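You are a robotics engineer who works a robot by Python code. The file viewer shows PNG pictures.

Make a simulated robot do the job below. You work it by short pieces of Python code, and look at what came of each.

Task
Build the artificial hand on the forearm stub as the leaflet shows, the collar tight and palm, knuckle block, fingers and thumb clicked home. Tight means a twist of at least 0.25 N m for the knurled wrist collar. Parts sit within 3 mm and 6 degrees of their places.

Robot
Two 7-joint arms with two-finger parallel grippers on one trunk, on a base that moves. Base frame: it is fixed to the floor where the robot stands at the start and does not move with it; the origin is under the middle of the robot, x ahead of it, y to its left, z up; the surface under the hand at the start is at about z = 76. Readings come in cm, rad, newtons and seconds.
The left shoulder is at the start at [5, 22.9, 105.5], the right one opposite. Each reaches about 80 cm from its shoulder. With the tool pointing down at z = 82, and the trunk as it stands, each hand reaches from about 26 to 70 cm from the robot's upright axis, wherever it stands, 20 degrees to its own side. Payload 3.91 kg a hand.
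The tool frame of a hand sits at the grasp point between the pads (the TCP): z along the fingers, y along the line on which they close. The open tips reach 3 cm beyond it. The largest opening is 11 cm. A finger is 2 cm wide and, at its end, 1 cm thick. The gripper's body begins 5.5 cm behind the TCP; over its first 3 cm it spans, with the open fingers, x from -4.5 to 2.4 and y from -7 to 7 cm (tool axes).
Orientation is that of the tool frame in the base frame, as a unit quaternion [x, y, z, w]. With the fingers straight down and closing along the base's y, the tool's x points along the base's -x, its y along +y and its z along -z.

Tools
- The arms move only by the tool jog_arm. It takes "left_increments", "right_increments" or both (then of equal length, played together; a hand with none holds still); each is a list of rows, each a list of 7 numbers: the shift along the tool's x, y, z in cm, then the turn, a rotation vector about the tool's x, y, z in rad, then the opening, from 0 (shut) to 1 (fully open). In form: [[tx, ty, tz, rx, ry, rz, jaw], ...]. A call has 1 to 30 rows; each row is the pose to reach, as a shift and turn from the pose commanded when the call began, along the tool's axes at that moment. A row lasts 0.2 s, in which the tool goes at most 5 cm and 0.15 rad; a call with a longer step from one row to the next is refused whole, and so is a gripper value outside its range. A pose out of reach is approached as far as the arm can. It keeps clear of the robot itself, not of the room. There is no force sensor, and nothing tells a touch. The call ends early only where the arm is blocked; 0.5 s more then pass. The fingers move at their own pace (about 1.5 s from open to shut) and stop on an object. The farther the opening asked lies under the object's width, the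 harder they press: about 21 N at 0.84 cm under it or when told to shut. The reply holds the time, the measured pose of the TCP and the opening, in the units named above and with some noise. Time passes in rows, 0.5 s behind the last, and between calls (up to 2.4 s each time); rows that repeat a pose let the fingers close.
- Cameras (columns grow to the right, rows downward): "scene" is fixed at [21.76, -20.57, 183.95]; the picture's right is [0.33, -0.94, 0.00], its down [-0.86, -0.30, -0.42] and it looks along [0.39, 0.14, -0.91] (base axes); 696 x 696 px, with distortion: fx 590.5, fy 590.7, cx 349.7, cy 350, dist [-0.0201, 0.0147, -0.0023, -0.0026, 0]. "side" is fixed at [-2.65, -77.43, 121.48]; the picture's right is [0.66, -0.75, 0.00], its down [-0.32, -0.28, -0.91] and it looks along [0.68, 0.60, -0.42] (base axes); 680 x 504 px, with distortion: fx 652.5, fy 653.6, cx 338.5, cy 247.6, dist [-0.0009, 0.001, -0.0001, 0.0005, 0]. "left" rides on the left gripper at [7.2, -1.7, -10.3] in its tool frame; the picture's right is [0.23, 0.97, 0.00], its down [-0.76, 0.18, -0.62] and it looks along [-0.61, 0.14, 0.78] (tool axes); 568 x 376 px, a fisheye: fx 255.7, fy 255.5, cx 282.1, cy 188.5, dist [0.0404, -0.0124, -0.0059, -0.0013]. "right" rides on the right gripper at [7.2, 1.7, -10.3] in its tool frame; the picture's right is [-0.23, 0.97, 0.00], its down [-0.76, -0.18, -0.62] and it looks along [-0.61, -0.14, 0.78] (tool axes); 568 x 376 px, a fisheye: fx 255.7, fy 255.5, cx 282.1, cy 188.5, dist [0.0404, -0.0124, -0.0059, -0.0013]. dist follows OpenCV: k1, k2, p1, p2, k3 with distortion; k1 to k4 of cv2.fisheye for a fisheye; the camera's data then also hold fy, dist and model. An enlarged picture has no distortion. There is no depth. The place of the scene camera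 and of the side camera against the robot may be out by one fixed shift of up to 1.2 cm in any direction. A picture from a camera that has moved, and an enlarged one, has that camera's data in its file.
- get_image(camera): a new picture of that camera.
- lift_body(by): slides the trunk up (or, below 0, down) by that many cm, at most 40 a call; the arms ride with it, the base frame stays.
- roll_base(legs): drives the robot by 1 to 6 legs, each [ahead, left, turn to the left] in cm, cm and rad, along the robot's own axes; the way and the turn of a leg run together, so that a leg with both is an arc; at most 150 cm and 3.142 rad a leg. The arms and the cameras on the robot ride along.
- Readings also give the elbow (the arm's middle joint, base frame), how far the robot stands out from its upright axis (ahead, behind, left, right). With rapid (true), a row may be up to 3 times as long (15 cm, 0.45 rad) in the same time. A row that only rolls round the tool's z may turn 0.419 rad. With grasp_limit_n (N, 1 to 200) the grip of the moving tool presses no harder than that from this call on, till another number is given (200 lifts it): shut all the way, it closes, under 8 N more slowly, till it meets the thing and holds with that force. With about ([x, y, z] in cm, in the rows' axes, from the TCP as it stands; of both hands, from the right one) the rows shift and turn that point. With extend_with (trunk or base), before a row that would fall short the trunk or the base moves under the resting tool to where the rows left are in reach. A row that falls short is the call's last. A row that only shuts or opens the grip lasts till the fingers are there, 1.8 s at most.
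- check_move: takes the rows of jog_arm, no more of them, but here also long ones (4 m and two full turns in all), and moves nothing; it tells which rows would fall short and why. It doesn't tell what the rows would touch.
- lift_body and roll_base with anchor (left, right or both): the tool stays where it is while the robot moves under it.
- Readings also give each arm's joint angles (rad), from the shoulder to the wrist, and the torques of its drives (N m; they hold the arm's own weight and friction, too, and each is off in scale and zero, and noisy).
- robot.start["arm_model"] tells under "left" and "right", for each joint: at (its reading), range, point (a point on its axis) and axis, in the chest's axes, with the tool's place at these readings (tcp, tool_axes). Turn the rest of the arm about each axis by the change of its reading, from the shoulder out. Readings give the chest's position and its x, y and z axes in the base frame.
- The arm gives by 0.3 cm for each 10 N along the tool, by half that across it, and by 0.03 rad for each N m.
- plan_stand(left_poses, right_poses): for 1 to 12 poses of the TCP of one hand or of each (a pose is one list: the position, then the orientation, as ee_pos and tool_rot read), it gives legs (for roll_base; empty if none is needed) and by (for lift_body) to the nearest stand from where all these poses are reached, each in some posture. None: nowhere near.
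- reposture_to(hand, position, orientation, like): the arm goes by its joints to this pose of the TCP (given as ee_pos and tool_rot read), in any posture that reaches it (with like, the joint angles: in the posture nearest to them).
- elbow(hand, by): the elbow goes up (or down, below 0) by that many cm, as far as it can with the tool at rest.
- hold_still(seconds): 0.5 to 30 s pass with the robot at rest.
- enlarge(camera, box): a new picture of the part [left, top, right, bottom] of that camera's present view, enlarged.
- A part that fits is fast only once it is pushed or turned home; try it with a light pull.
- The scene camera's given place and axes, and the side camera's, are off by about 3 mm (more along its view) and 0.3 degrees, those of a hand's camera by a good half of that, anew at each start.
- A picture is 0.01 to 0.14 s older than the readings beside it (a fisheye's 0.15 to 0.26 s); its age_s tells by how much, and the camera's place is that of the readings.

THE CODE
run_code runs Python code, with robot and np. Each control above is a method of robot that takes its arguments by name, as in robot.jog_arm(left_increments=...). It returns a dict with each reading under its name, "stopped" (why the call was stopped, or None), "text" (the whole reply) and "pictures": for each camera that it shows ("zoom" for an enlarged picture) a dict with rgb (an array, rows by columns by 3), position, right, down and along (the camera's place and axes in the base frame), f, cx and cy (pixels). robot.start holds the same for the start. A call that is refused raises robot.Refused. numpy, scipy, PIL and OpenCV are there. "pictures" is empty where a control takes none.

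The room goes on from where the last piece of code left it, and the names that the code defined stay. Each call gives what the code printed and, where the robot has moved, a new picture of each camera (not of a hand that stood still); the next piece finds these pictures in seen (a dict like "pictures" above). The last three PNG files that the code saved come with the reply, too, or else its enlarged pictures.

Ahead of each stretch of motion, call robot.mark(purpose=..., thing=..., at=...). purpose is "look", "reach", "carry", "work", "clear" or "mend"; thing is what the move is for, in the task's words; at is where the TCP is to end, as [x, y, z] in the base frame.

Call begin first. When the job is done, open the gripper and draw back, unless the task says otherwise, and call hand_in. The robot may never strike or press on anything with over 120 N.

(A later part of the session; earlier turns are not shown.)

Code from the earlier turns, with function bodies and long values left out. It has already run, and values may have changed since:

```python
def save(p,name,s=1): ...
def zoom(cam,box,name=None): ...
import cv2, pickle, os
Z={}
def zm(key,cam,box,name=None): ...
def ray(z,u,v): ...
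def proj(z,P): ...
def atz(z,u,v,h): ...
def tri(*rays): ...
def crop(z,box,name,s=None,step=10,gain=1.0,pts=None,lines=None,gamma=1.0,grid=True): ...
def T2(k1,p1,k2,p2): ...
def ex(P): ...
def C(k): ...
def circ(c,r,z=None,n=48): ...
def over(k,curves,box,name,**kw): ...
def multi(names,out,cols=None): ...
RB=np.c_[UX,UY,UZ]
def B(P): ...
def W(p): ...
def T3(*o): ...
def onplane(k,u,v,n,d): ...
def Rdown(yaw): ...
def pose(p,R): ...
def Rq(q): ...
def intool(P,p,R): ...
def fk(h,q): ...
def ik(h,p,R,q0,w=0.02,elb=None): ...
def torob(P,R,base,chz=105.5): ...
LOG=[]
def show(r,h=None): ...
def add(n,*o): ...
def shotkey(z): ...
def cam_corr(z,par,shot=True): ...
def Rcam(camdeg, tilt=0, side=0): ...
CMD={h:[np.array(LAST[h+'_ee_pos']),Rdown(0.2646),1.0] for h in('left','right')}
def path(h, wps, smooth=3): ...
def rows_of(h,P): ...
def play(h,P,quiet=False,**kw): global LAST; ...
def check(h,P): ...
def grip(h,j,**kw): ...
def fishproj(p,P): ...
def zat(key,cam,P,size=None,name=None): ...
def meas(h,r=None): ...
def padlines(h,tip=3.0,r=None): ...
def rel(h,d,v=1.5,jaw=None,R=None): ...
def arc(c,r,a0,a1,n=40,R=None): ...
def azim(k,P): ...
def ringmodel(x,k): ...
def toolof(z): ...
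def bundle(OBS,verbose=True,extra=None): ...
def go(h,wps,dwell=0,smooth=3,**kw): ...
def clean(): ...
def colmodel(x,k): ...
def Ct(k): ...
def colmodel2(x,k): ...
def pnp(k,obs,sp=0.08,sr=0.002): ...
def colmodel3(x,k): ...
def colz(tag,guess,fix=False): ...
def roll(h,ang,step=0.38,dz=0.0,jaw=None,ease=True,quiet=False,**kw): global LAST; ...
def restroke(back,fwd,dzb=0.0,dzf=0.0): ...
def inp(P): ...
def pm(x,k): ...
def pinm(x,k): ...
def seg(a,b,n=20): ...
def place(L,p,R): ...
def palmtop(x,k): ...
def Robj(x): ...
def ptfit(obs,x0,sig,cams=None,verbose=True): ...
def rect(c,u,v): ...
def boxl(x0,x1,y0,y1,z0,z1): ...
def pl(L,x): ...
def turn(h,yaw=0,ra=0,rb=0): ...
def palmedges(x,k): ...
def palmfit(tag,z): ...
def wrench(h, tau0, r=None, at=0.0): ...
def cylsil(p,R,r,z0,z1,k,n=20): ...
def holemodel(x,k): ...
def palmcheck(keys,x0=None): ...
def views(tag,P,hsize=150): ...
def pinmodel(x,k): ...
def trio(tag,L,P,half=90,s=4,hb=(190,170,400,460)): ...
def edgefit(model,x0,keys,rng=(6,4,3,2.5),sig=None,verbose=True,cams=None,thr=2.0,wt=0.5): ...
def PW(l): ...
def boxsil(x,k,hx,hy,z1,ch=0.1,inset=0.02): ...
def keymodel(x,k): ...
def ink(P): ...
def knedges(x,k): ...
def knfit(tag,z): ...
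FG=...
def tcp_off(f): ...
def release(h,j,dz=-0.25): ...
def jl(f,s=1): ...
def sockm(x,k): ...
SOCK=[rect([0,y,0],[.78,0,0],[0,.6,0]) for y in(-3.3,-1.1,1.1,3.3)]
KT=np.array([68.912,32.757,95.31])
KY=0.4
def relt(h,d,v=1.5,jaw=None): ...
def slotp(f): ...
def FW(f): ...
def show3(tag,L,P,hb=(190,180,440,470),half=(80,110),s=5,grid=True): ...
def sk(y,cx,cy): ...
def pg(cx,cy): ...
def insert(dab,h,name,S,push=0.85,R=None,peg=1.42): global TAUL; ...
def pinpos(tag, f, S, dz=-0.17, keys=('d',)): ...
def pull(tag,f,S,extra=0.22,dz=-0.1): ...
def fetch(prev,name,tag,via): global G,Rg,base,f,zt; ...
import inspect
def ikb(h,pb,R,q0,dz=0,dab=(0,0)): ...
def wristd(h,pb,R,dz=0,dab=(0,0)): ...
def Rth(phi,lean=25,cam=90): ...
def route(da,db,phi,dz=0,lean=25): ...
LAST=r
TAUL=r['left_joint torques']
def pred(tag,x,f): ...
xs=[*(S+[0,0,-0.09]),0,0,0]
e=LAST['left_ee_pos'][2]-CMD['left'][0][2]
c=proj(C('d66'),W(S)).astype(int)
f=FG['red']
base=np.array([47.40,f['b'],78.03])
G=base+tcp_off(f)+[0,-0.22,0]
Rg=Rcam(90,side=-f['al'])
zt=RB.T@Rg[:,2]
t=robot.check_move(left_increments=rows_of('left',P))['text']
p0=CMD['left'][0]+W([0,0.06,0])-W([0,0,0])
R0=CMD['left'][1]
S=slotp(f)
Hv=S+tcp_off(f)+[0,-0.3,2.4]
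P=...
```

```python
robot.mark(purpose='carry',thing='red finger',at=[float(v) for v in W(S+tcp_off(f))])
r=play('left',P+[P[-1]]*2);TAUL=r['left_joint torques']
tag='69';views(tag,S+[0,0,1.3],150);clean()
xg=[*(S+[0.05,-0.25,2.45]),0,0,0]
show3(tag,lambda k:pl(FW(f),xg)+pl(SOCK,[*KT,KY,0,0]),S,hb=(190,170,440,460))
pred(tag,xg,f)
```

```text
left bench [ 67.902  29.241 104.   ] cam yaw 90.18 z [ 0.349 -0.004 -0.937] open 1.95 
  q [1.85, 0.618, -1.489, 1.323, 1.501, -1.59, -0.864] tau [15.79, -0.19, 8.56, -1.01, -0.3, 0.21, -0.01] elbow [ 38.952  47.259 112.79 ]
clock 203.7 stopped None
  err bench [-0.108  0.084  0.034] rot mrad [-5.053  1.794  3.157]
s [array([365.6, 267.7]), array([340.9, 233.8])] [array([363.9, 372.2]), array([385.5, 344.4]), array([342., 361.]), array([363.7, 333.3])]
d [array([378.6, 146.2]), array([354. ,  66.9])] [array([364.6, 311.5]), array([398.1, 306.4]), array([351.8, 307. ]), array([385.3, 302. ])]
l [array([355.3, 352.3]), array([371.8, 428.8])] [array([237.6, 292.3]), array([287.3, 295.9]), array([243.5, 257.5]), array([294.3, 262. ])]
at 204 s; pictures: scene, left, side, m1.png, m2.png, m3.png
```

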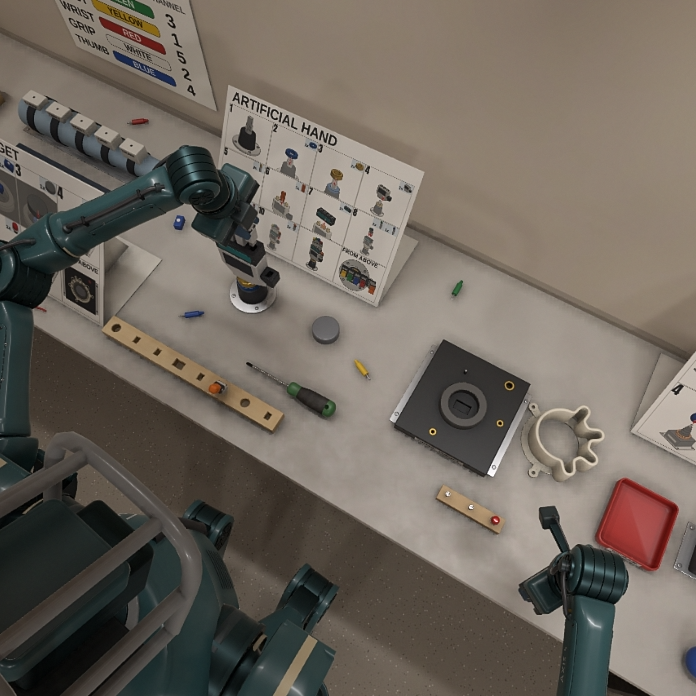

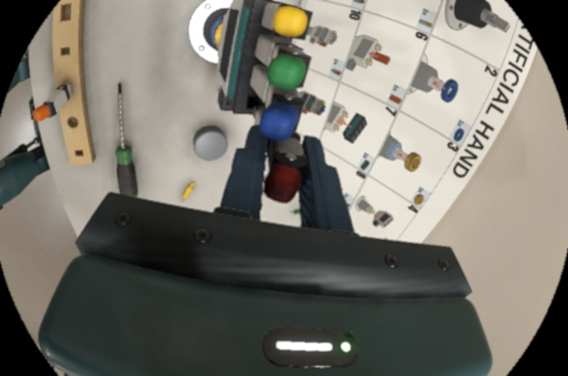

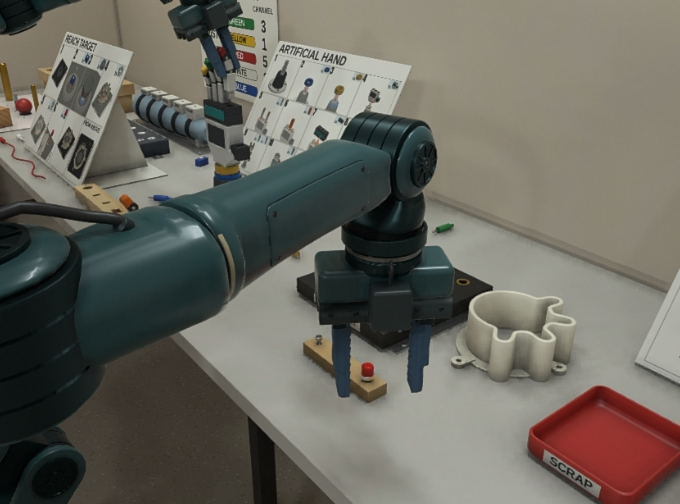

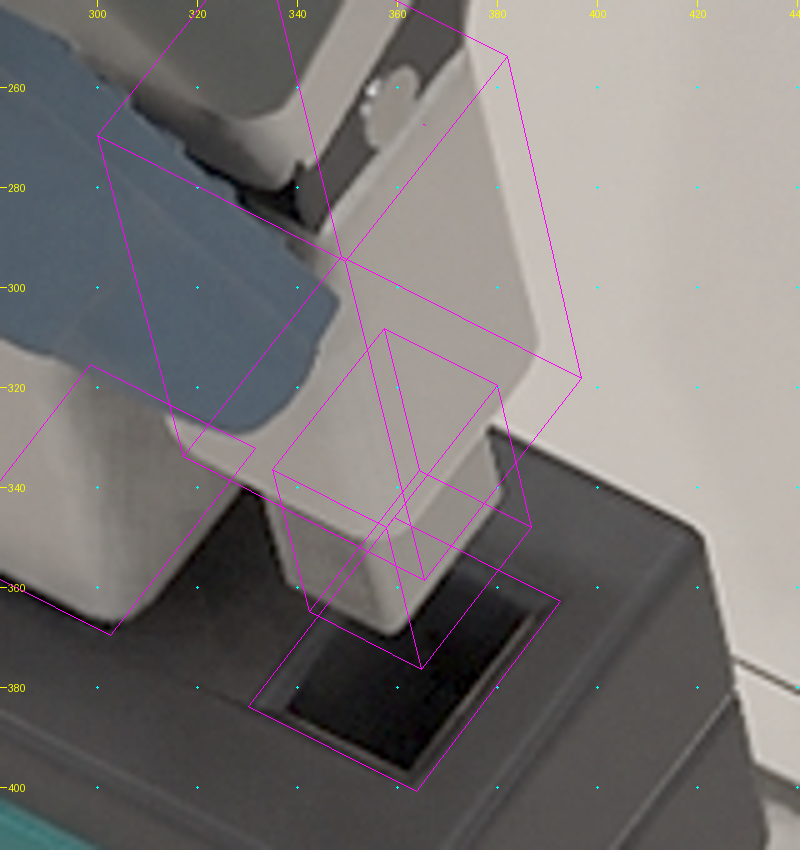

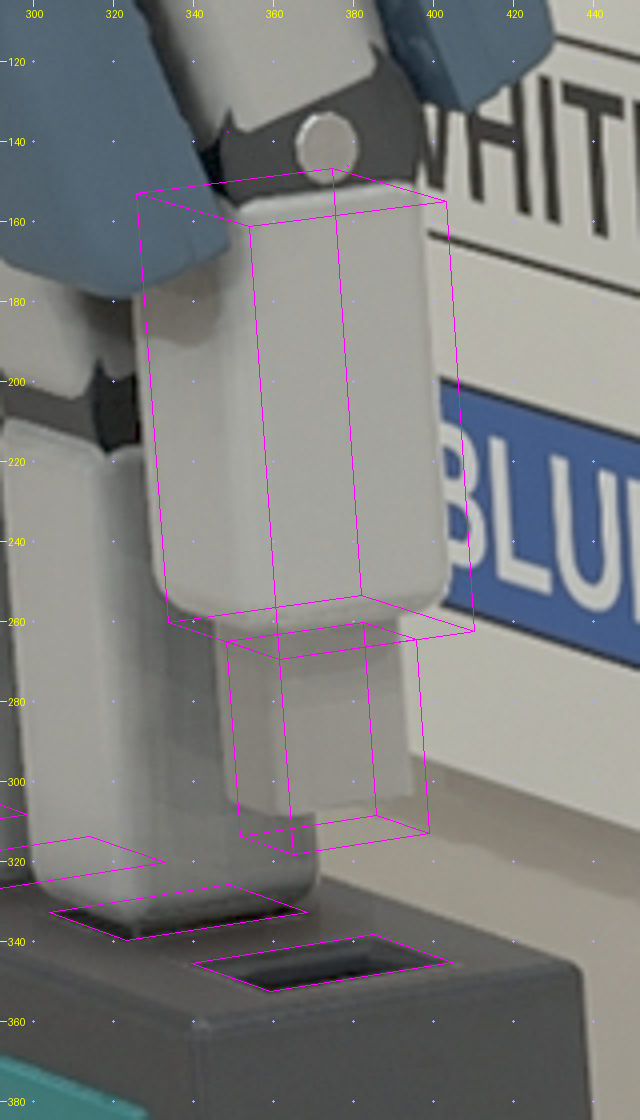

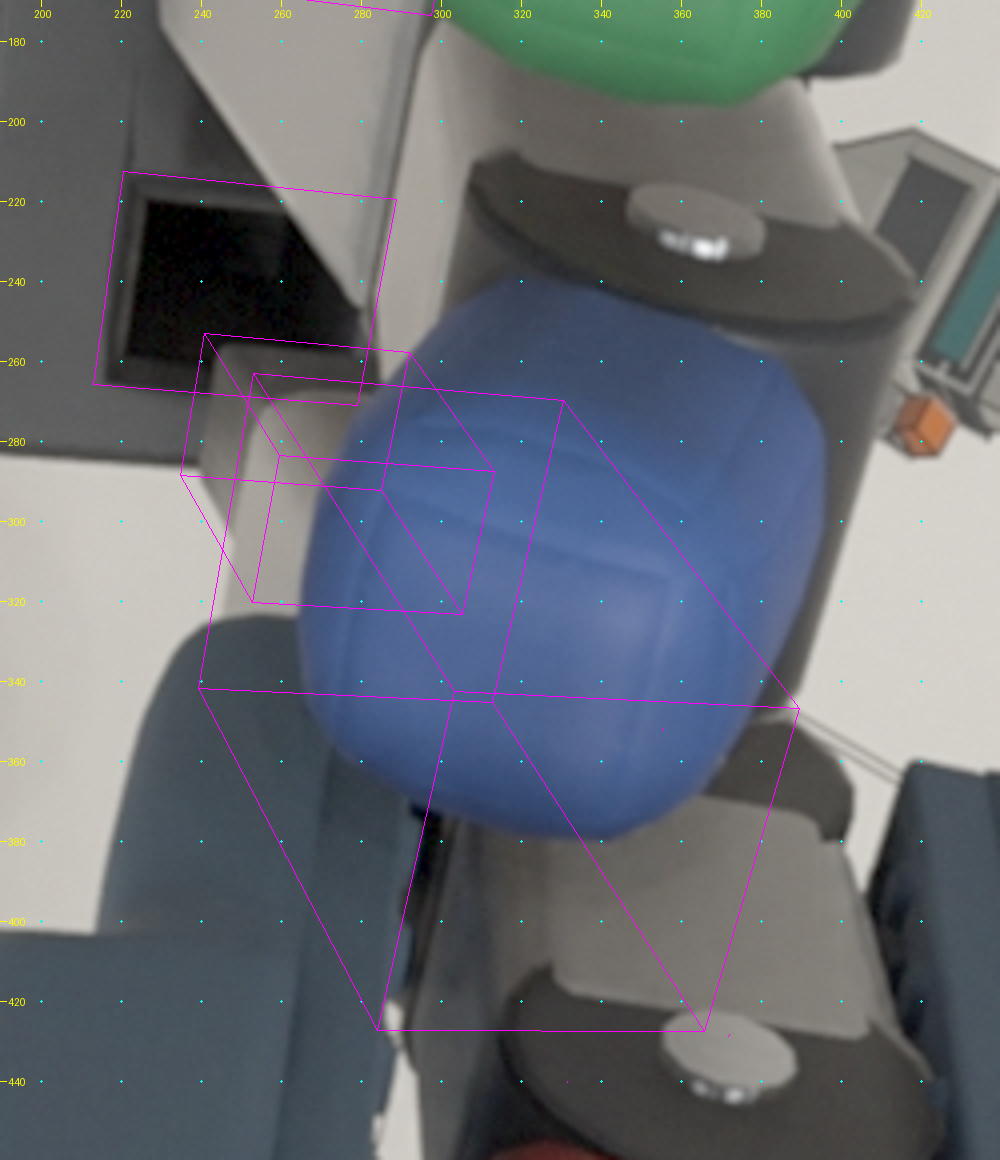

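```python
obs=[('s69',jl(f,-1)[0],359.3,264.3),('s69',pg(-1,-1),359,370),('s69',pg(1,-1),381,341.5),('s69',pg(-1,1),338,359),
('d69',jl(f,-1)[0],373.5,141.5),('d69',pg(-1,-1),361,308.5),('d69',pg(1,-1),395.3,303.5),('d69',pg(-1,1),348.5,304.5),
('l69',pg(-1,1),244.5,255.5),('l69',jl(f)[1],372,432.5)]
x=ptfit(obs,xg,[1,1,1,1,2,2])
pe=B(W(x[:3])+Robj(x)@[0,0,-1.25]);print('peg end - socket',pe-S,'base',x[:3]-S)
x2=ptfit(obs[:8],xg,[1,1,1,1,2,2]);print(B(W(x2[:3])+Robj(x2)@[0,0,-1.25])-S)
```

```text
ptfit [68.932 29.294 97.883 -0.208  0.435 -0.161] res [ 2.7  1.7  0.5 -0.3  0.3  0.4 -0.3 -0.7  1.9  0.6  0.2 -1.3 -0.5 -1.4 -0.  -2.  -0.9 -0.3 -0.3 -1.4]
peg end - socket [ 0.    -0.153  1.323] base [-0.003 -0.163  2.573]
ptfit [68.943 29.341 97.837  0.014 -0.781 -0.13 ] res [-0.5  0.   0.4 -0.1  0.1  0.5 -0.4 -0.1  0.4  0.9  0.3 -0.3 -0.4 -0.4  0.1 -0.3]
[ 0.011 -0.133  1.277]
at 204 s; pictures: none, as the robot has not moved
```

```python
exec(inspect.getsource(insert).replace('F[2]>4','F[2]>6'))
ok=insert([-0.03,0.13],1.29,'red finger',S);print(ok)
zat('d70','side',W(S+[0,0,2.5]),name='d.png');os.remove('d.png');x=pinpos('70',f,S)
```

```text
left bench [ 67.979  29.367 102.32 ] cam yaw 90.2 z [ 0.35  -0.002 -0.937] open 1.96 
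  q [1.824, 0.639, -1.511, 1.36, 1.491, -1.55, -0.846] tau [14.13, 0.0, 7.51, -0.18, -0.04, 0.07, 0.08] elbow [ 38.748  47.79  112.41 ]
clock 205.4 stopped None
  err bench [-0.001  0.08   0.194] rot mrad [-3.535  0.541  3.432]
F [0.046 0.426 3.02 ]
left bench [ 67.803  29.384 101.41 ] cam yaw 90.19 z [ 0.361 -0.001 -0.933] open 1.95 
  q [1.805, 0.651, -1.511, 1.388, 1.471, -1.529, -0.831] tau [6.32, -0.43, 1.72, 0.61, 1.07, -0.19, 0.12] elbow [ 38.453  48.049 111.89 ]
clock 206.8 stopped None
  err bench [-0.179  0.085  1.004] rot mrad [ -2.426 -11.043   3.359]
F [-2.214  2.777 18.754]
True
fit [68.868 95.232 -0.912] median px 0.3 n 60
base - socket a,z -0.067 -0.078 pitch -0.91
at 207 s; pictures: scene, left, side, m1.png
```

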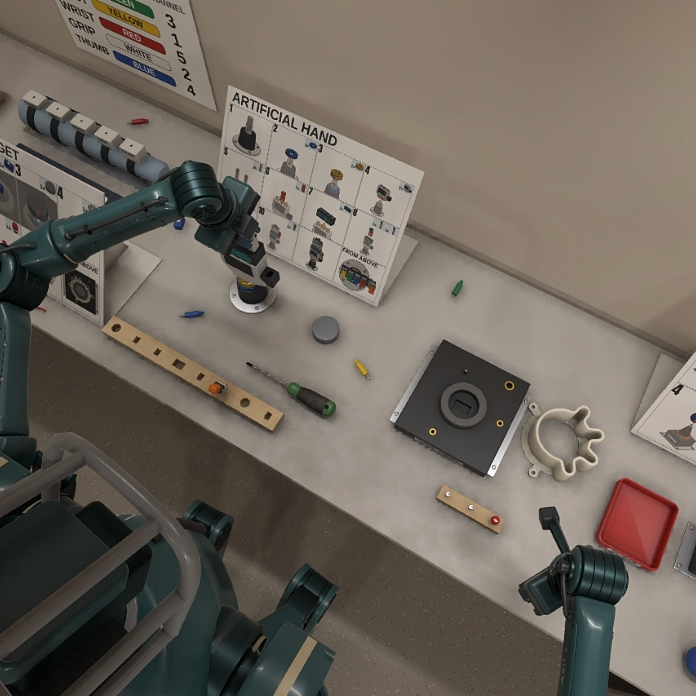

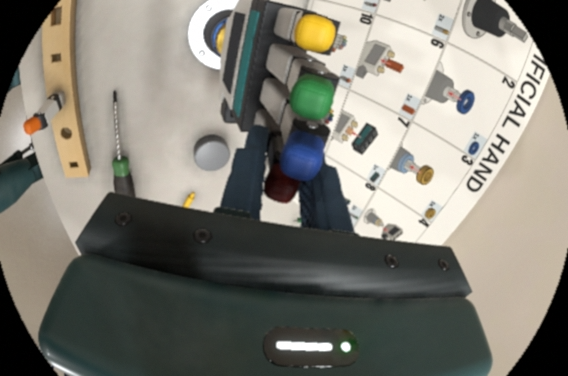

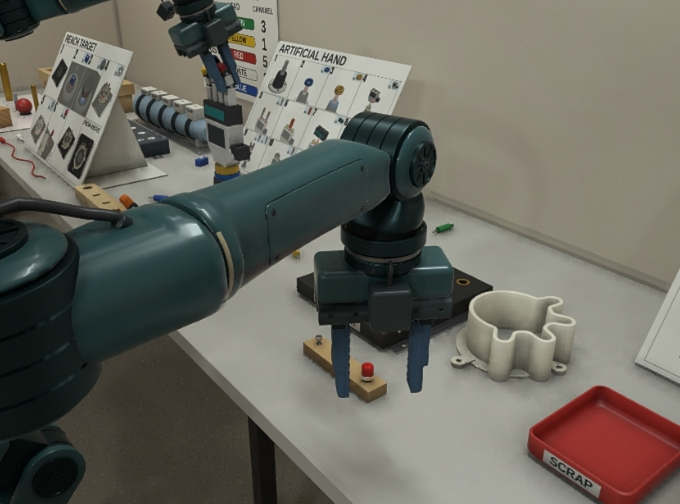

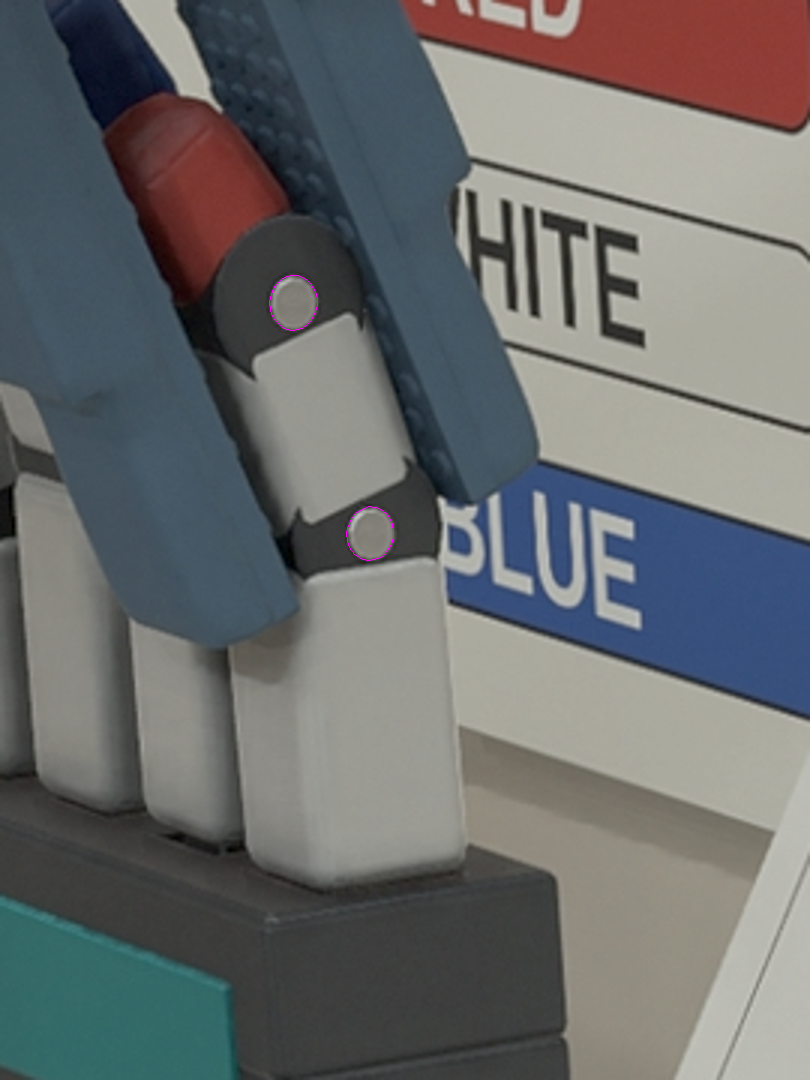

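```python
F,x=pull('71',f,S,0.24)
clean()
fb=FG['blue'];Sb=slotp(fb)
for t in('56','57','58k','63','64','65','66','67k'):
    try: print(t,end=' ');pinpos(t,fb,Sb,-0.06)
    except Exception as e: print(e)
clean()
c=proj(C('d71'),W(KT)).astype(int)
over('d71',[],[c[0]-110,c[1]-60,c[0]+130,c[1]+60],'m1.png',s=5,grid=False,gamma=.6)
c=proj(C('d56'),W(KT)).astype(int)
over('d56',[],[c[0]-110,c[1]-60,c[0]+130,c[1]+60],'m2.png',s=5,grid=False,gamma=.6)
c=proj(C('d67k'),W(KT)).astype(int)
over('d67k',[],[c[0]-110,c[1]-60,c[0]+130,c[1]+60],'m3.png',s=5,grid=False,gamma=.6)
```

```text
left bench [ 67.894  29.28  101.45 ] cam yaw 90.22 z [ 0.347  0.    -0.938] open 1.96 
  q [1.806, 0.646, -1.508, 1.374, 1.48, -1.541, -0.84] tau [18.47, -0.33, 10.9, -1.28, -0.35, 0.11, -0.04] elbow [ 38.864  47.874 111.94 ]
clock 207.6 stopped None
  err bench [-0.087 -0.02  -0.2  ] rot mrad [-1.031  3.577  3.885]
F [ 2.393 -0.369 -6.052]
fit [68.873 95.235 -0.513] median px 0.28 n 60
base - socket a,z -0.062 -0.075 pitch -0.51
56 fit [68.865 95.248 -0.95 ] median px 0.37 n 60
base - socket a,z -0.055 -0.062 pitch -0.95
57 fit [68.883 95.256  0.046] median px 0.37 n 60
base - socket a,z -0.037 -0.054 pitch 0.05
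58k fit [68.883 95.314  0.12 ] median px 0.36 n 60
base - socket a,z -0.037 0.004 pitch 0.12
63 fit [68.893 95.306  0.042] median px 0.29 n 60
base - socket a,z -0.027 -0.004 pitch 0.04
64 fit [68.878 95.311  0.136] median px 0.39 n 60
base - socket a,z -0.042 0.001 pitch 0.14
65 fit [68.878 95.314  0.04 ] median px 0.4 n 60
base - socket a,z -0.042 0.004 pitch 0.04
66 fit [68.886 95.307  0.08 ] median px 0.27 n 60
base - socket a,z -0.034 -0.003 pitch 0.08
67k fit [68.882 95.31   0.087] median px 0.37 n 60
base - socket a,z -0.037 0.0 pitch 0.09
at 208 s; pictures: scene, side, m1.png, m2.png, m3.png
```

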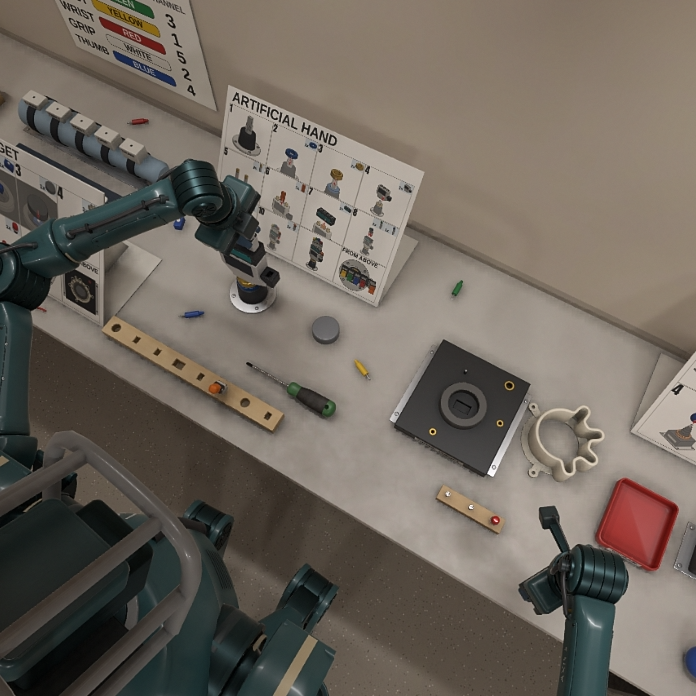

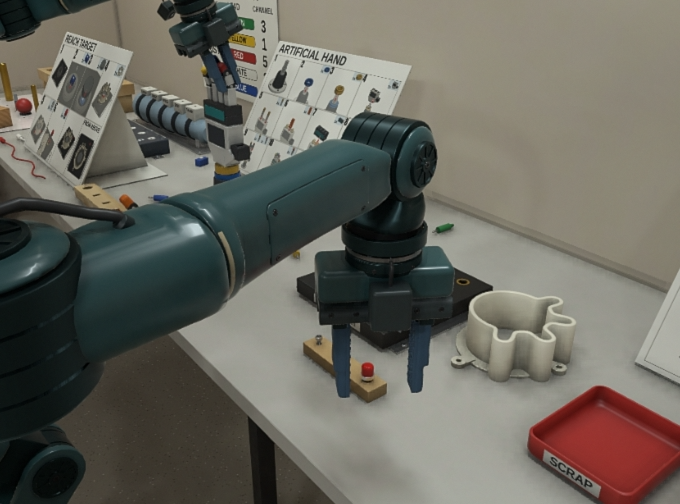

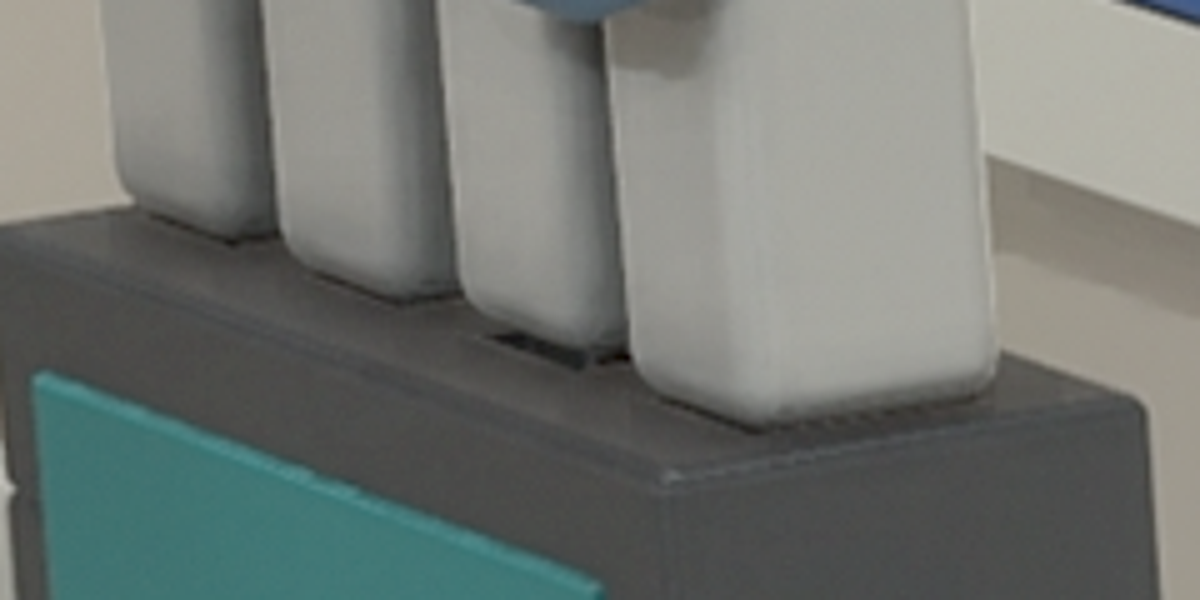

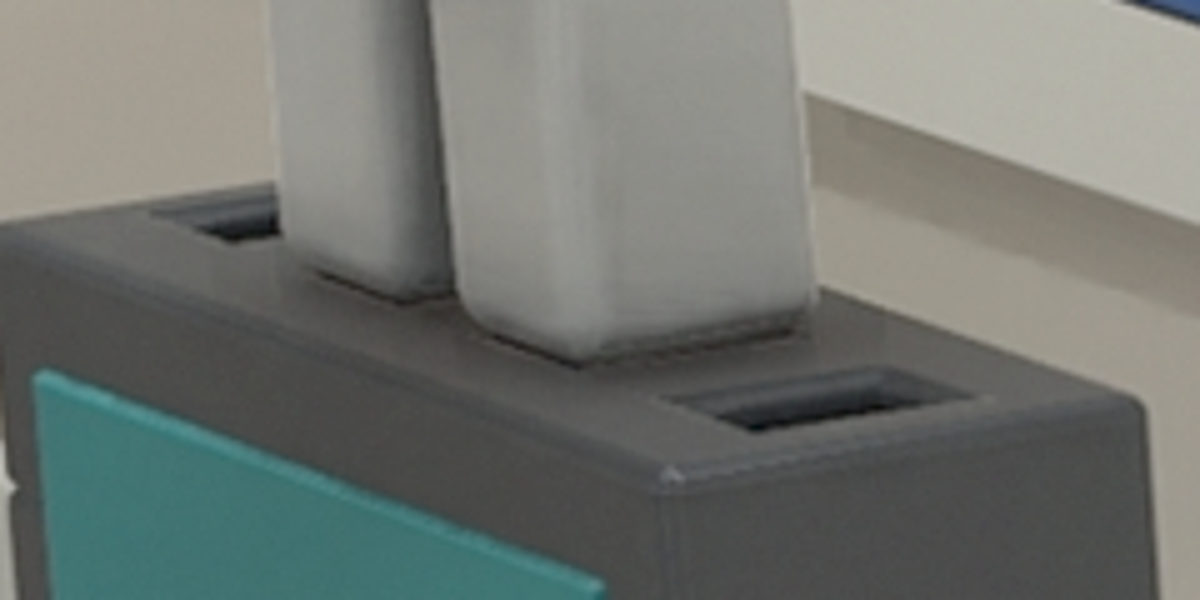

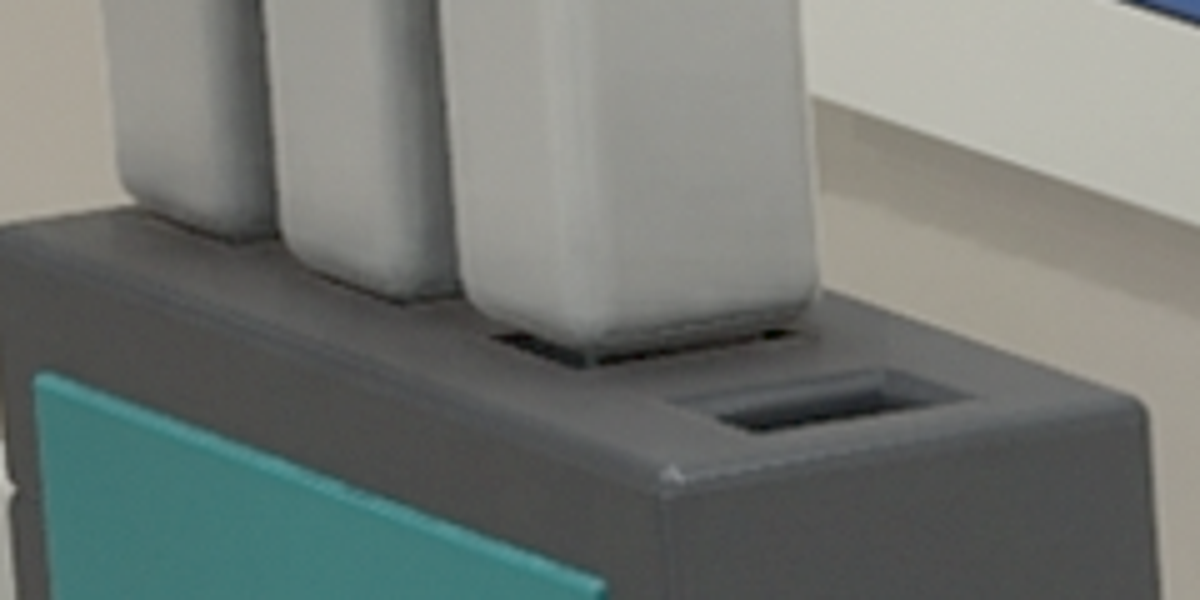

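```python
zat('d72','side',W(S+[0,0,2.5]),name='d.png');x=pinpos('72',f,S,-0.08);clean()
fg=FG['green'];Sg=slotp(fg)
for t in('51','52','53k'):
    print(t,end=' ');pinpos(t,fg,Sg,-0.08)
clean()
for h_,q_,r_ in LOG[-22:]:
    print(round(r_['clock'],1),np.round(B(q_[0]),2),q_[2],np.round(B(np.array(r_['left_ee_pos'])),2),r_['left_opening'],r_['left_joint torques'][:4])
```

```text
fit [68.873 95.236 -0.509] median px 0.28 n 60
base - socket a,z -0.062 -0.074 pitch -0.51
51 fit [68.818 95.219 -0.404] median px 0.31 n 60
base - socket a,z -0.086 -0.091 pitch -0.4
52 fit [68.826 95.226  0.068] median px 0.25 n 60
base - socket a,z -0.078 -0.084 pitch 0.07
53k fit [68.836 95.23   0.301] median px 0.25 n 60
base - socket a,z -0.068 -0.08 pitch 0.3
162.0 [ 67.92  33.8  101.62] 0.33 [ 67.95  33.83 101.62] 3.64 [13.78, -0.99, 8.77, -1.2]
166.3 [46.46 45.78 84.74] 0.3 [46.36 45.97 84.79] 3.36 [3.37, -0.53, 7.19, 1.02]
167.8 [46.46 45.65 84.74] 0.0 [46.52 45.7  84.7 ] 2.01 [3.61, 0.13, 7.25, 0.93]
172.1 [ 67.98  31.51 104.42] 0.0 [ 67.89  31.48 104.39] 2.01 [14.23, -0.94, 8.99, -1.17]
173.6 [ 67.98  31.6  102.68] 0.0 [ 67.89  31.56 102.85] 2.01 [12.41, -0.42, 7.54, -0.91]
174.9 [ 67.95  31.61 100.96] 0.0 [ 67.96  31.55 102.03] 2.01 [5.01, -0.89, 1.2, -0.49]
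175.9 [ 67.95  31.61 102.33] 0.0 [ 68.02  31.57 101.84] 2.01 [17.09, -0.79, 12.82, -2.05]
177.0 [ 67.95  31.61 102.13] 0.33 [ 68.01  31.55 102.12] 3.6 [13.64, -0.55, 8.83, -0.98]
179.9 [46.47 40.58 83.55] 0.3 [44.47 40.23 94.02] 3.6 [4.87, -1.35, 6.71, -1.92]
183.9 [46.47 40.48 83.55] 0.3 [46.39 40.61 83.64] 3.4 [6.61, 0.31, 7.53, 1.27]
184.9 [46.47 40.48 83.55] 0.0 [46.4  40.6  83.63] 1.85 [6.74, 0.96, 7.73, 1.27]
189.1 [ 67.96  36.26 103.23] 0.0 [ 67.91  36.34 103.31] 1.9 [15.47, -0.54, 8.8, -0.28]
190.8 [ 67.81  35.99 101.39] 0.0 [ 67.8   35.95 101.57] 1.9 [12.97, -0.42, 7.12, 0.23]
192.2 [67.81 36.01 99.67] 0.0 [ 67.82  35.92 100.77] 1.9 [5.21, -1.19, 1.05, 1.15]
193.0 [ 67.81  36.01 101.01] 0.0 [ 67.8   36.   100.67] 1.92 [17.92, -0.4, 10.47, -1.02]
194.1 [ 67.81  36.01 100.81] 0.33 [ 67.81  36.15 100.89] 3.62 [14.61, -0.66, 8.8, -0.5]
198.2 [46.48 29.96 84.29] 0.3 [46.53 29.76 84.24] 3.38 [9.87, 0.56, 7.61, 0.96]
199.6 [46.48 30.02 84.29] 0.0 [46.48 30.03 84.28] 1.96 [9.08, 0.25, 7.38, 0.91]
203.7 [ 68.01  29.16 103.97] 0.0 [ 67.9   29.24 104.  ] 1.95 [15.79, -0.19, 8.56, -1.01]
205.4 [ 67.98  29.29 102.13] 0.0 [ 67.98  29.37 102.32] 1.96 [14.13, 0.0, 7.51, -0.18]
206.8 [ 67.98  29.3  100.41] 0.0 [ 67.8   29.38 101.41] 1.95 [6.32, -0.43, 1.72, 0.61]
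207.6 [ 67.98  29.3  101.65] 0.0 [ 67.89  29.28 101.45] 1.96 [18.47, -0.33, 10.9, -1.28]
at 208 s; pictures: 585_zoom.png
```

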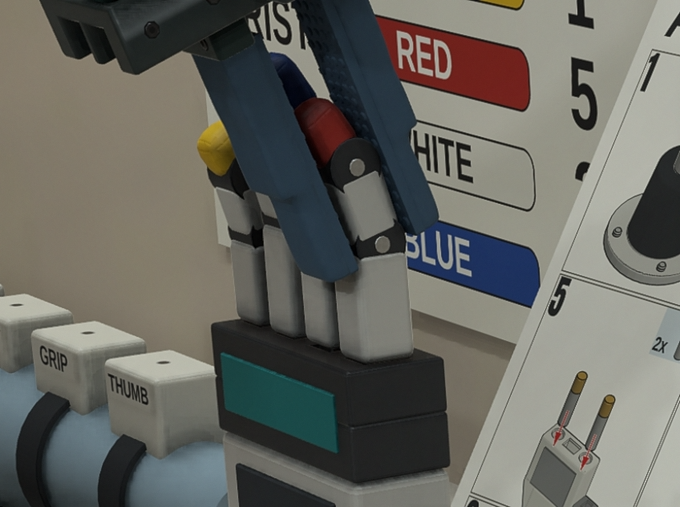

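```python
robot.mark(purpose='clear',thing='red finger',at=[float(v) for v in CMD['left'][0]-[0,0,0.3]])
p=CMD['left'][0]-[0,0,0.35];R0=CMD['left'][1]
r=play('left',[(p,R0,0.0),(p,R0,0.0),(p,R0,0.38),(p,R0,0.38),(p,R0,0.38),(p,R0,0.38)])
f=FG['blue'];S=slotp(f);Gb=np.array([67.96,31.55,102.0]);Rg=Rcam(90,side=-f['al'])
robot.mark(purpose='mend',thing='blue finger',at=[float(v) for v in W(Gb)])
if r['left_opening']>3.5:
    P=path('left',[(W(Gb),Rg,0.36,0.9)],smooth=2);r=play('left',P+[P[-1]]*2)
    zat('l73','left',W(Gb),150,'l.png');print([proj(C('l73'),W(S+j)) for j in jl(f)])
    zat('s73','scene',W(S+[0,0,4]),name='s.png');zat('d73','side',W(S+[0,0,2.5]),name='d.png')
    pinpos('73',FG['red'],slotp(FG['red']),-0.08);os.remove('m1.png')
```

```text
left bench [ 67.989  29.318 101.34 ] cam yaw 90.19 z [ 0.347 -0.002 -0.938] open 4.17 
  q [1.803, 0.644, -1.508, 1.372, 1.478, -1.539, -0.84] tau [15.81, -0.36, 8.72, -0.85, -0.3, 0.21, 0.0] elbow [ 38.721  47.612 111.76 ]
clock 209.3 stopped None
  err bench [0.007 0.019 0.04 ] rot mrad [-3.801  3.312  3.384]
left bench [ 68.003  31.562 102.   ] cam yaw 90.13 z [ 0.359 -0.    -0.933] open 3.98 
  q [1.808, 0.691, -1.494, 1.377, 1.475, -1.545, -0.885] tau [15.93, -0.77, 8.42, -1.09, -0.28, 0.18, 0.0] elbow [ 37.881  49.059 111.89 ]
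clock 210.7 stopped None
  err bench [0.043 0.012 0.   ] rot mrad [-0.956 -0.518  2.328]
[array([300.348, 136.04 ]), array([320.492, 227.757])]
fit [68.873 95.25  -0.497] median px 0.26 n 60
base - socket a,z -0.062 -0.06 pitch -0.5
at 211 s; pictures: scene, left, side, l.png, s.png, d.png
```

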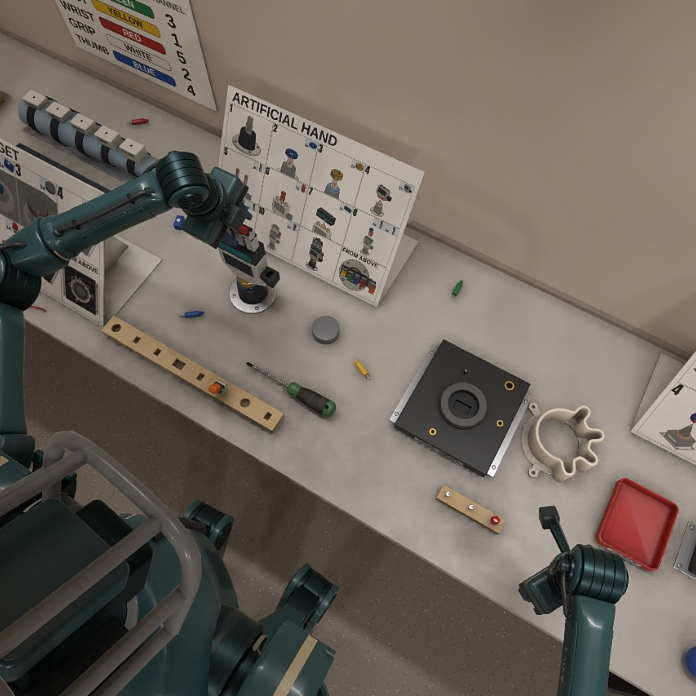

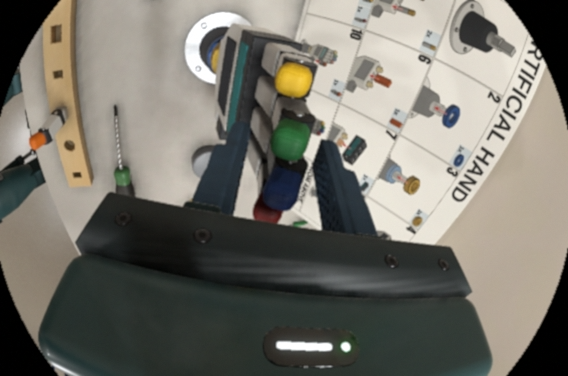

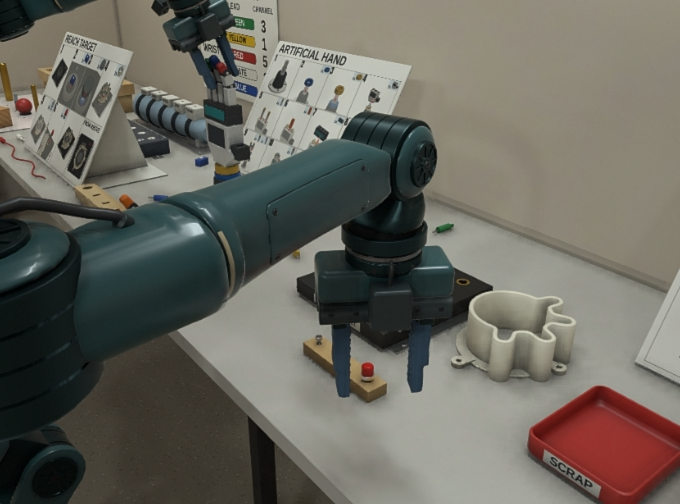

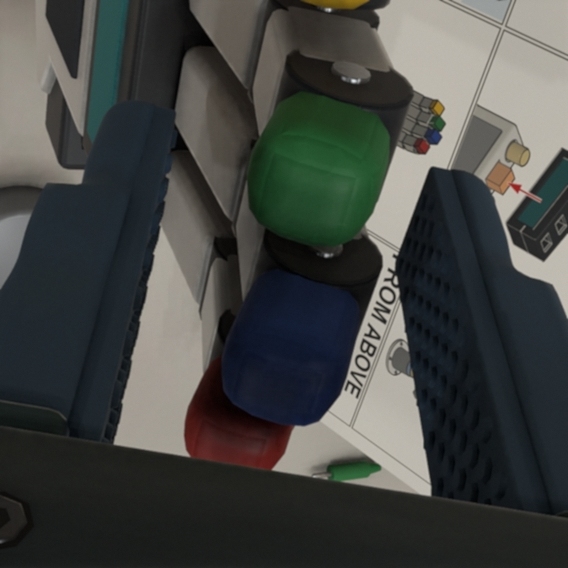

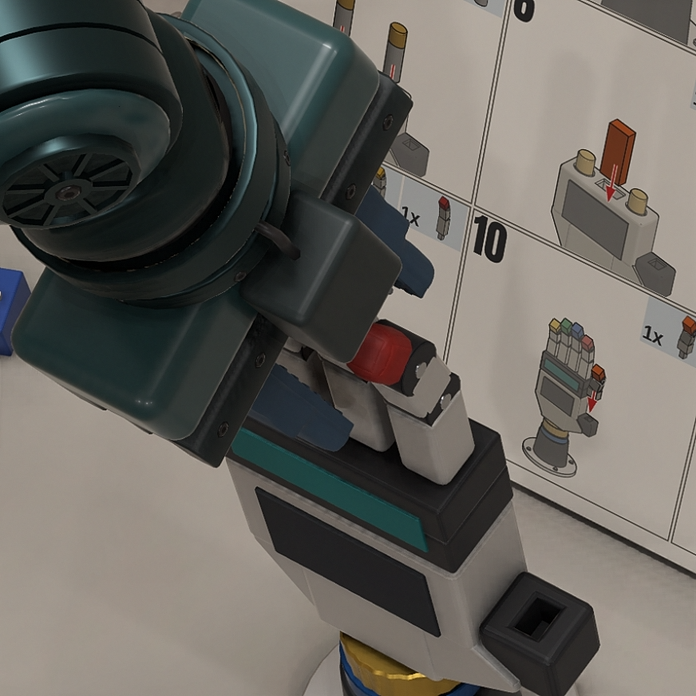

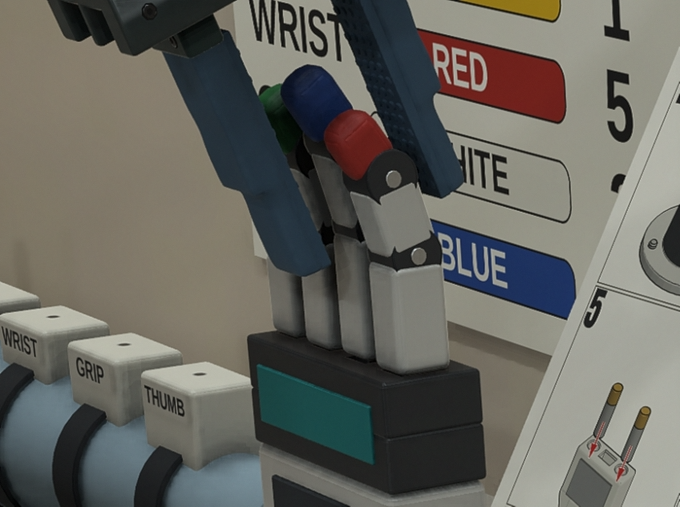

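```python
r=play('left',[(CMD['left'][0],CMD['left'][1],0.0)]*2);TAUL=r['left_joint torques']
r=go('left',[rel('left',[0,0,-1.15],0.3)],smooth=1);print(wrench('left',TAUL,at=7))
zat('d74','side',W(S+[0,0,2.5]),name='d.png');clean()
c=proj(C('d74'),W(KT)).astype(int)
over('d74',[],[c[0]-110,c[1]-60,c[0]+130,c[1]+60],'m1.png',s=5,grid=False,gamma=.6)
```

```text
left bench [ 68.011  31.574 102.   ] cam yaw 90.13 z [ 0.359 -0.    -0.933] open 1.98 
  q [1.808, 0.689, -1.494, 1.377, 1.475, -1.545, -0.883] tau [15.56, -0.27, 8.46, -0.39, -0.16, 0.24, 0.02] elbow [ 37.881  49.059 111.89 ]
clock 211.6 stopped None
  err bench [0.051 0.024 0.   ] rot mrad [-0.956 -0.518  2.328]
left bench [ 67.858  31.626 102.04 ] cam yaw 90.13 z [ 0.37   0.001 -0.929] open 1.98 
  q [1.801, 0.696, -1.492, 1.388, 1.464, -1.534, -0.878] tau [5.53, -0.67, 0.83, 0.57, 0.85, -0.15, 0.1] elbow [ 38.161  49.082 111.63 ]
clock 212.6 stopped None
  err bench [-0.102  0.076  1.19 ] rot mrad [  0.154 -12.103   2.26 ]
[-4.145  1.946 20.304]
at 213 s; pictures: scene, left, side, m1.png
```

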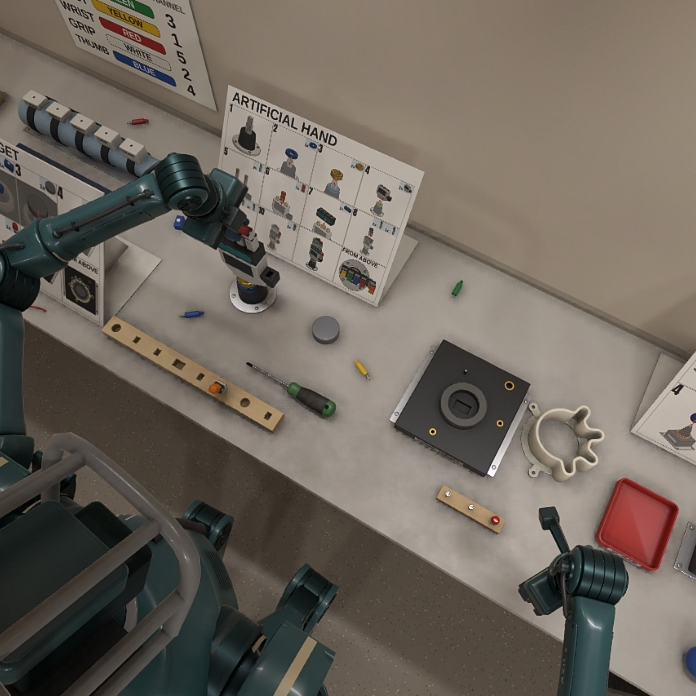

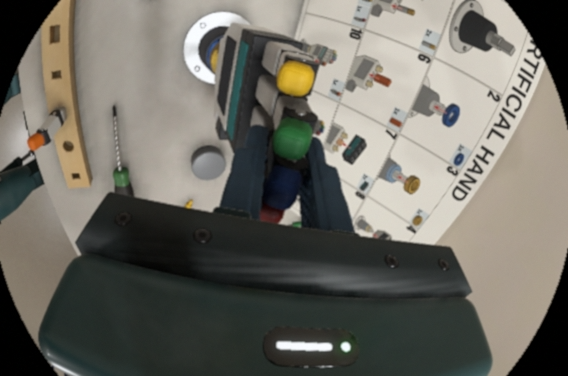

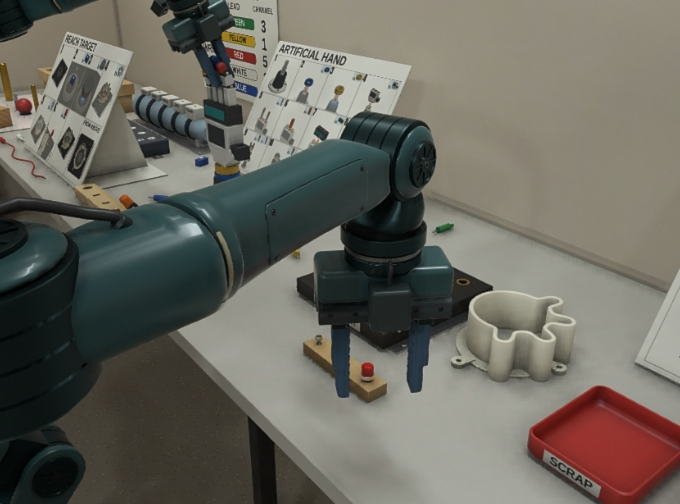

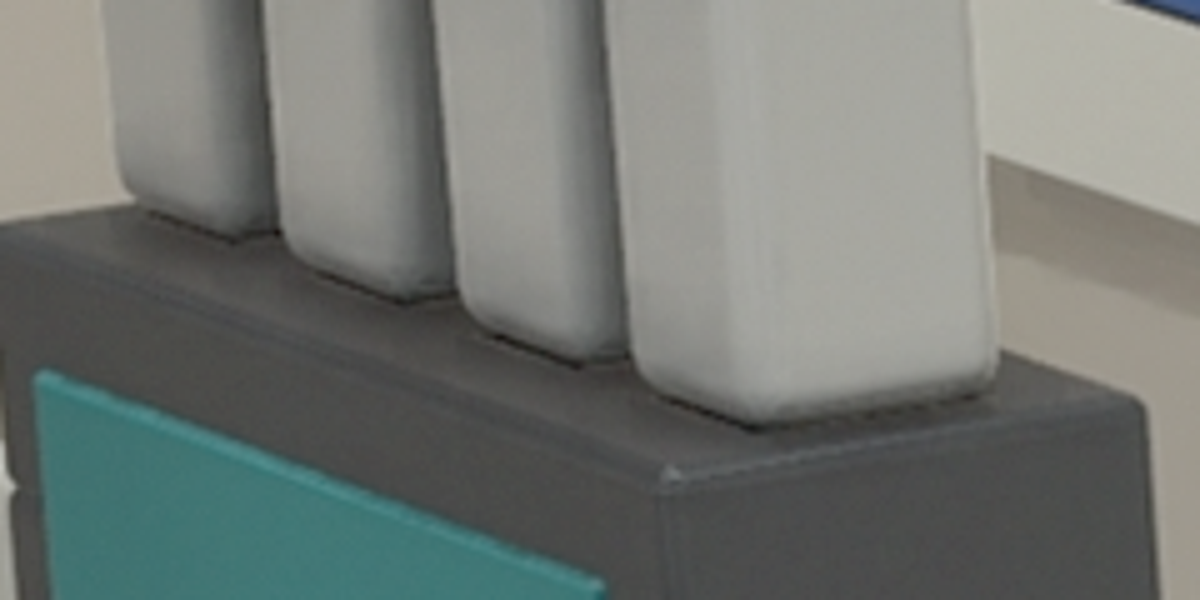

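```python
for h_,q_,r_ in LOG:
    if r_['clock']>85 and r_['clock']<163:
        m=B(np.array(r_[h_+'_ee_pos']));c=B(q_[0])
        if abs(c[0]-68.5)<3 and abs(c[1]-32.5)<6: print(h_,round(r_['clock'],1),np.round(c,2),round(q_[2],2),'z',round(m[2],2),'err',np.round(m-c,2),r_[h_+'_opening'],r_[h_+'_joint torques'][:4])
```

```text
right 85.3 [69.17 32.65 92.45] 0.0 z 92.48 err [-0.14  0.15  0.03] 3.37 [17.76, 1.57, 5.02, -1.18]
right 86.9 [69.08 32.62 90.5 ] 0.0 z 91.21 err [-0.16  0.22  0.71] 3.37 [11.52, 1.88, 2.52, -0.63]
right 87.8 [69.08 32.62 89.8 ] 0.0 z 91.2 err [-0.17  0.22  1.4 ] 3.41 [5.28, 0.92, -0.51, -0.48]
right 88.8 [69.08 32.62 91.52] 0.0 z 91.2 err [-0.16  0.22 -0.32] 3.37 [23.19, 2.7, 7.56, -1.45]
right 89.9 [69.08 32.62 91.22] 0.5 z 91.2 err [-0.09 -0.05 -0.02] 5.51 [16.51, -0.25, 5.17, -0.67]
left 104.5 [68.94 35.6  98.95] 0.0 z 98.89 err [ 0.1  -0.03 -0.06] 1.52 [16.66, 0.0, 8.31, -0.23]
left 106.0 [68.79 35.6  97.25] 0.0 z 97.25 err [ 0.04 -0.15  0.  ] 1.52 [14.86, -0.13, 7.83, 0.43]
left 107.2 [68.82 35.62 95.05] 0.0 z 95.04 err [ 0.05 -0.07 -0.01] 1.52 [13.99, 0.34, 6.9, 0.47]
left 108.0 [68.82 35.62 95.05] 0.3 z 94.88 err [-0.1  -0.01 -0.17] 3.3 [15.94, -1.11, 8.47, -0.83]
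left 116.4 [68.84 29.72 98.85] 0.0 z 98.78 err [ 0.11 -0.03 -0.07] 1.49 [15.69, -0.1, 8.22, -0.59]
left 117.9 [68.99 30.05 97.35] 0.0 z 97.39 err [-0.05 -0.02  0.04] 1.49 [16.3, -0.01, 8.47, -0.81]
left 119.4 [69.   30.05 95.07] 0.0 z 95.14 err [-0.03 -0.08  0.07] 1.49 [16.68, 0.28, 8.64, -0.75]
left 119.9 [69.   30.05 95.07] 0.28 z 95.14 err [-0.02 -0.07  0.07] 3.1 [16.04, -0.09, 8.18, -0.52]
left 127.9 [68.91 32.87 98.95] 0.0 z 98.96 err [0.09 0.07 0.01] 1.22 [16.33, -0.13, 8.31, -0.09]
left 129.2 [68.99 32.76 97.35] 0.0 z 97.39 err [-0.12  0.03  0.04] 1.22 [15.76, -0.21, 8.49, -0.3]
left 130.5 [68.99 32.79 95.  ] 0.0 z 94.99 err [-0.08 -0.14 -0.01] 1.22 [15.92, 0.08, 8.58, -0.52]
left 131.1 [68.99 32.79 95.  ] 0.26 z 94.99 err [-0.08 -0.13 -0.01] 2.9 [15.6, -0.36, 8.71, -0.52]
left 142.1 [68.84 32.8  97.6 ] 0.0 z 97.62 err [0.12 0.01 0.02] 3.39 [16.39, -0.6, 8.59, -0.42]
left 143.4 [69.   32.73 96.35] 0.0 z 96.32 err [ 0.03 -0.   -0.03] 3.39 [16.04, 0.09, 8.59, -0.14]
left 144.8 [68.99 32.72 94.6 ] 0.0 z 95.68 err [ 0.02 -0.07  1.08] 3.39 [6.63, -1.0, 1.25, -0.04]
left 145.7 [68.95 32.72 95.93] 0.0 z 95.68 err [ 0.07 -0.07 -0.25] 3.39 [19.39, 0.34, 11.28, -0.39]
left 146.8 [68.95 32.72 95.68] 0.46 z 95.7 err [ 0.06 -0.06  0.02] 5.09 [15.19, -0.4, 8.28, -0.26]
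left 157.2 [ 67.98  33.86 104.07] 0.0 z 104.12 err [-0.08 -0.    0.05] 1.97 [14.08, -1.23, 9.13, -1.01]
left 158.7 [ 67.92  33.8  102.33] 0.0 z 102.49 err [0.   0.03 0.16] 1.97 [12.38, -0.35, 7.41, -0.94]
left 160.1 [ 67.92  33.8  100.63] 0.0 z 101.6 err [-0.15 -0.08  0.97] 1.97 [5.06, -1.05, 1.5, 0.97]
left 160.9 [ 67.92  33.8  101.82] 0.0 z 101.6 err [ 0.03  0.01 -0.22] 1.97 [15.85, -0.75, 10.65, -1.69]
left 162.0 [ 67.92  33.8  101.62] 0.33 z 101.62 err [0.03 0.03 0.  ] 3.64 [13.78, -0.99, 8.77, -1.2]
at 213 s; pictures: none, as the robot has not moved
```

```python
r=go('left',[rel('left',[0.12,-0.05,-0.75],0.3)],smooth=1);print(wrench('left',TAUL,at=7))
zat('d75','side',W(S+[0,0,2.5]),name='d.png');clean()
c=proj(C('d75'),W(KT)).astype(int)
over('d75',[],[c[0]-110,c[1]-60,c[0]+130,c[1]+60],'m1.png',s=5,grid=False,gamma=.6)
import cv2
from PIL import Image
A=Z['d74']['rgb'].astype(float);Bm=Z['d75']['rgb'].astype(float)
D=np.clip(128+3*(Bm-A),0,255).astype(np.uint8)
Image.fromarray(D).resize((1360,1014)).save('m2.png')
```

```text
left bench [ 67.834  31.59  102.02 ] cam yaw 90.19 z [ 0.376  0.    -0.926] open 2.02 
  q [1.82, 0.698, -1.525, 1.389, 1.478, -1.513, -0.873] tau [-0.04, -1.46, -4.62, 1.66, 1.95, -0.34, 0.14] elbow [ 37.798  49.328 111.92 ]
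clock 213.4 stopped None
  err bench [-0.246  0.09   1.92 ] rot mrad [ -0.799 -19.438   3.378]
[-5.993  4.471 33.242]
at 213 s; pictures: scene, side, m1.png, m2.png
```

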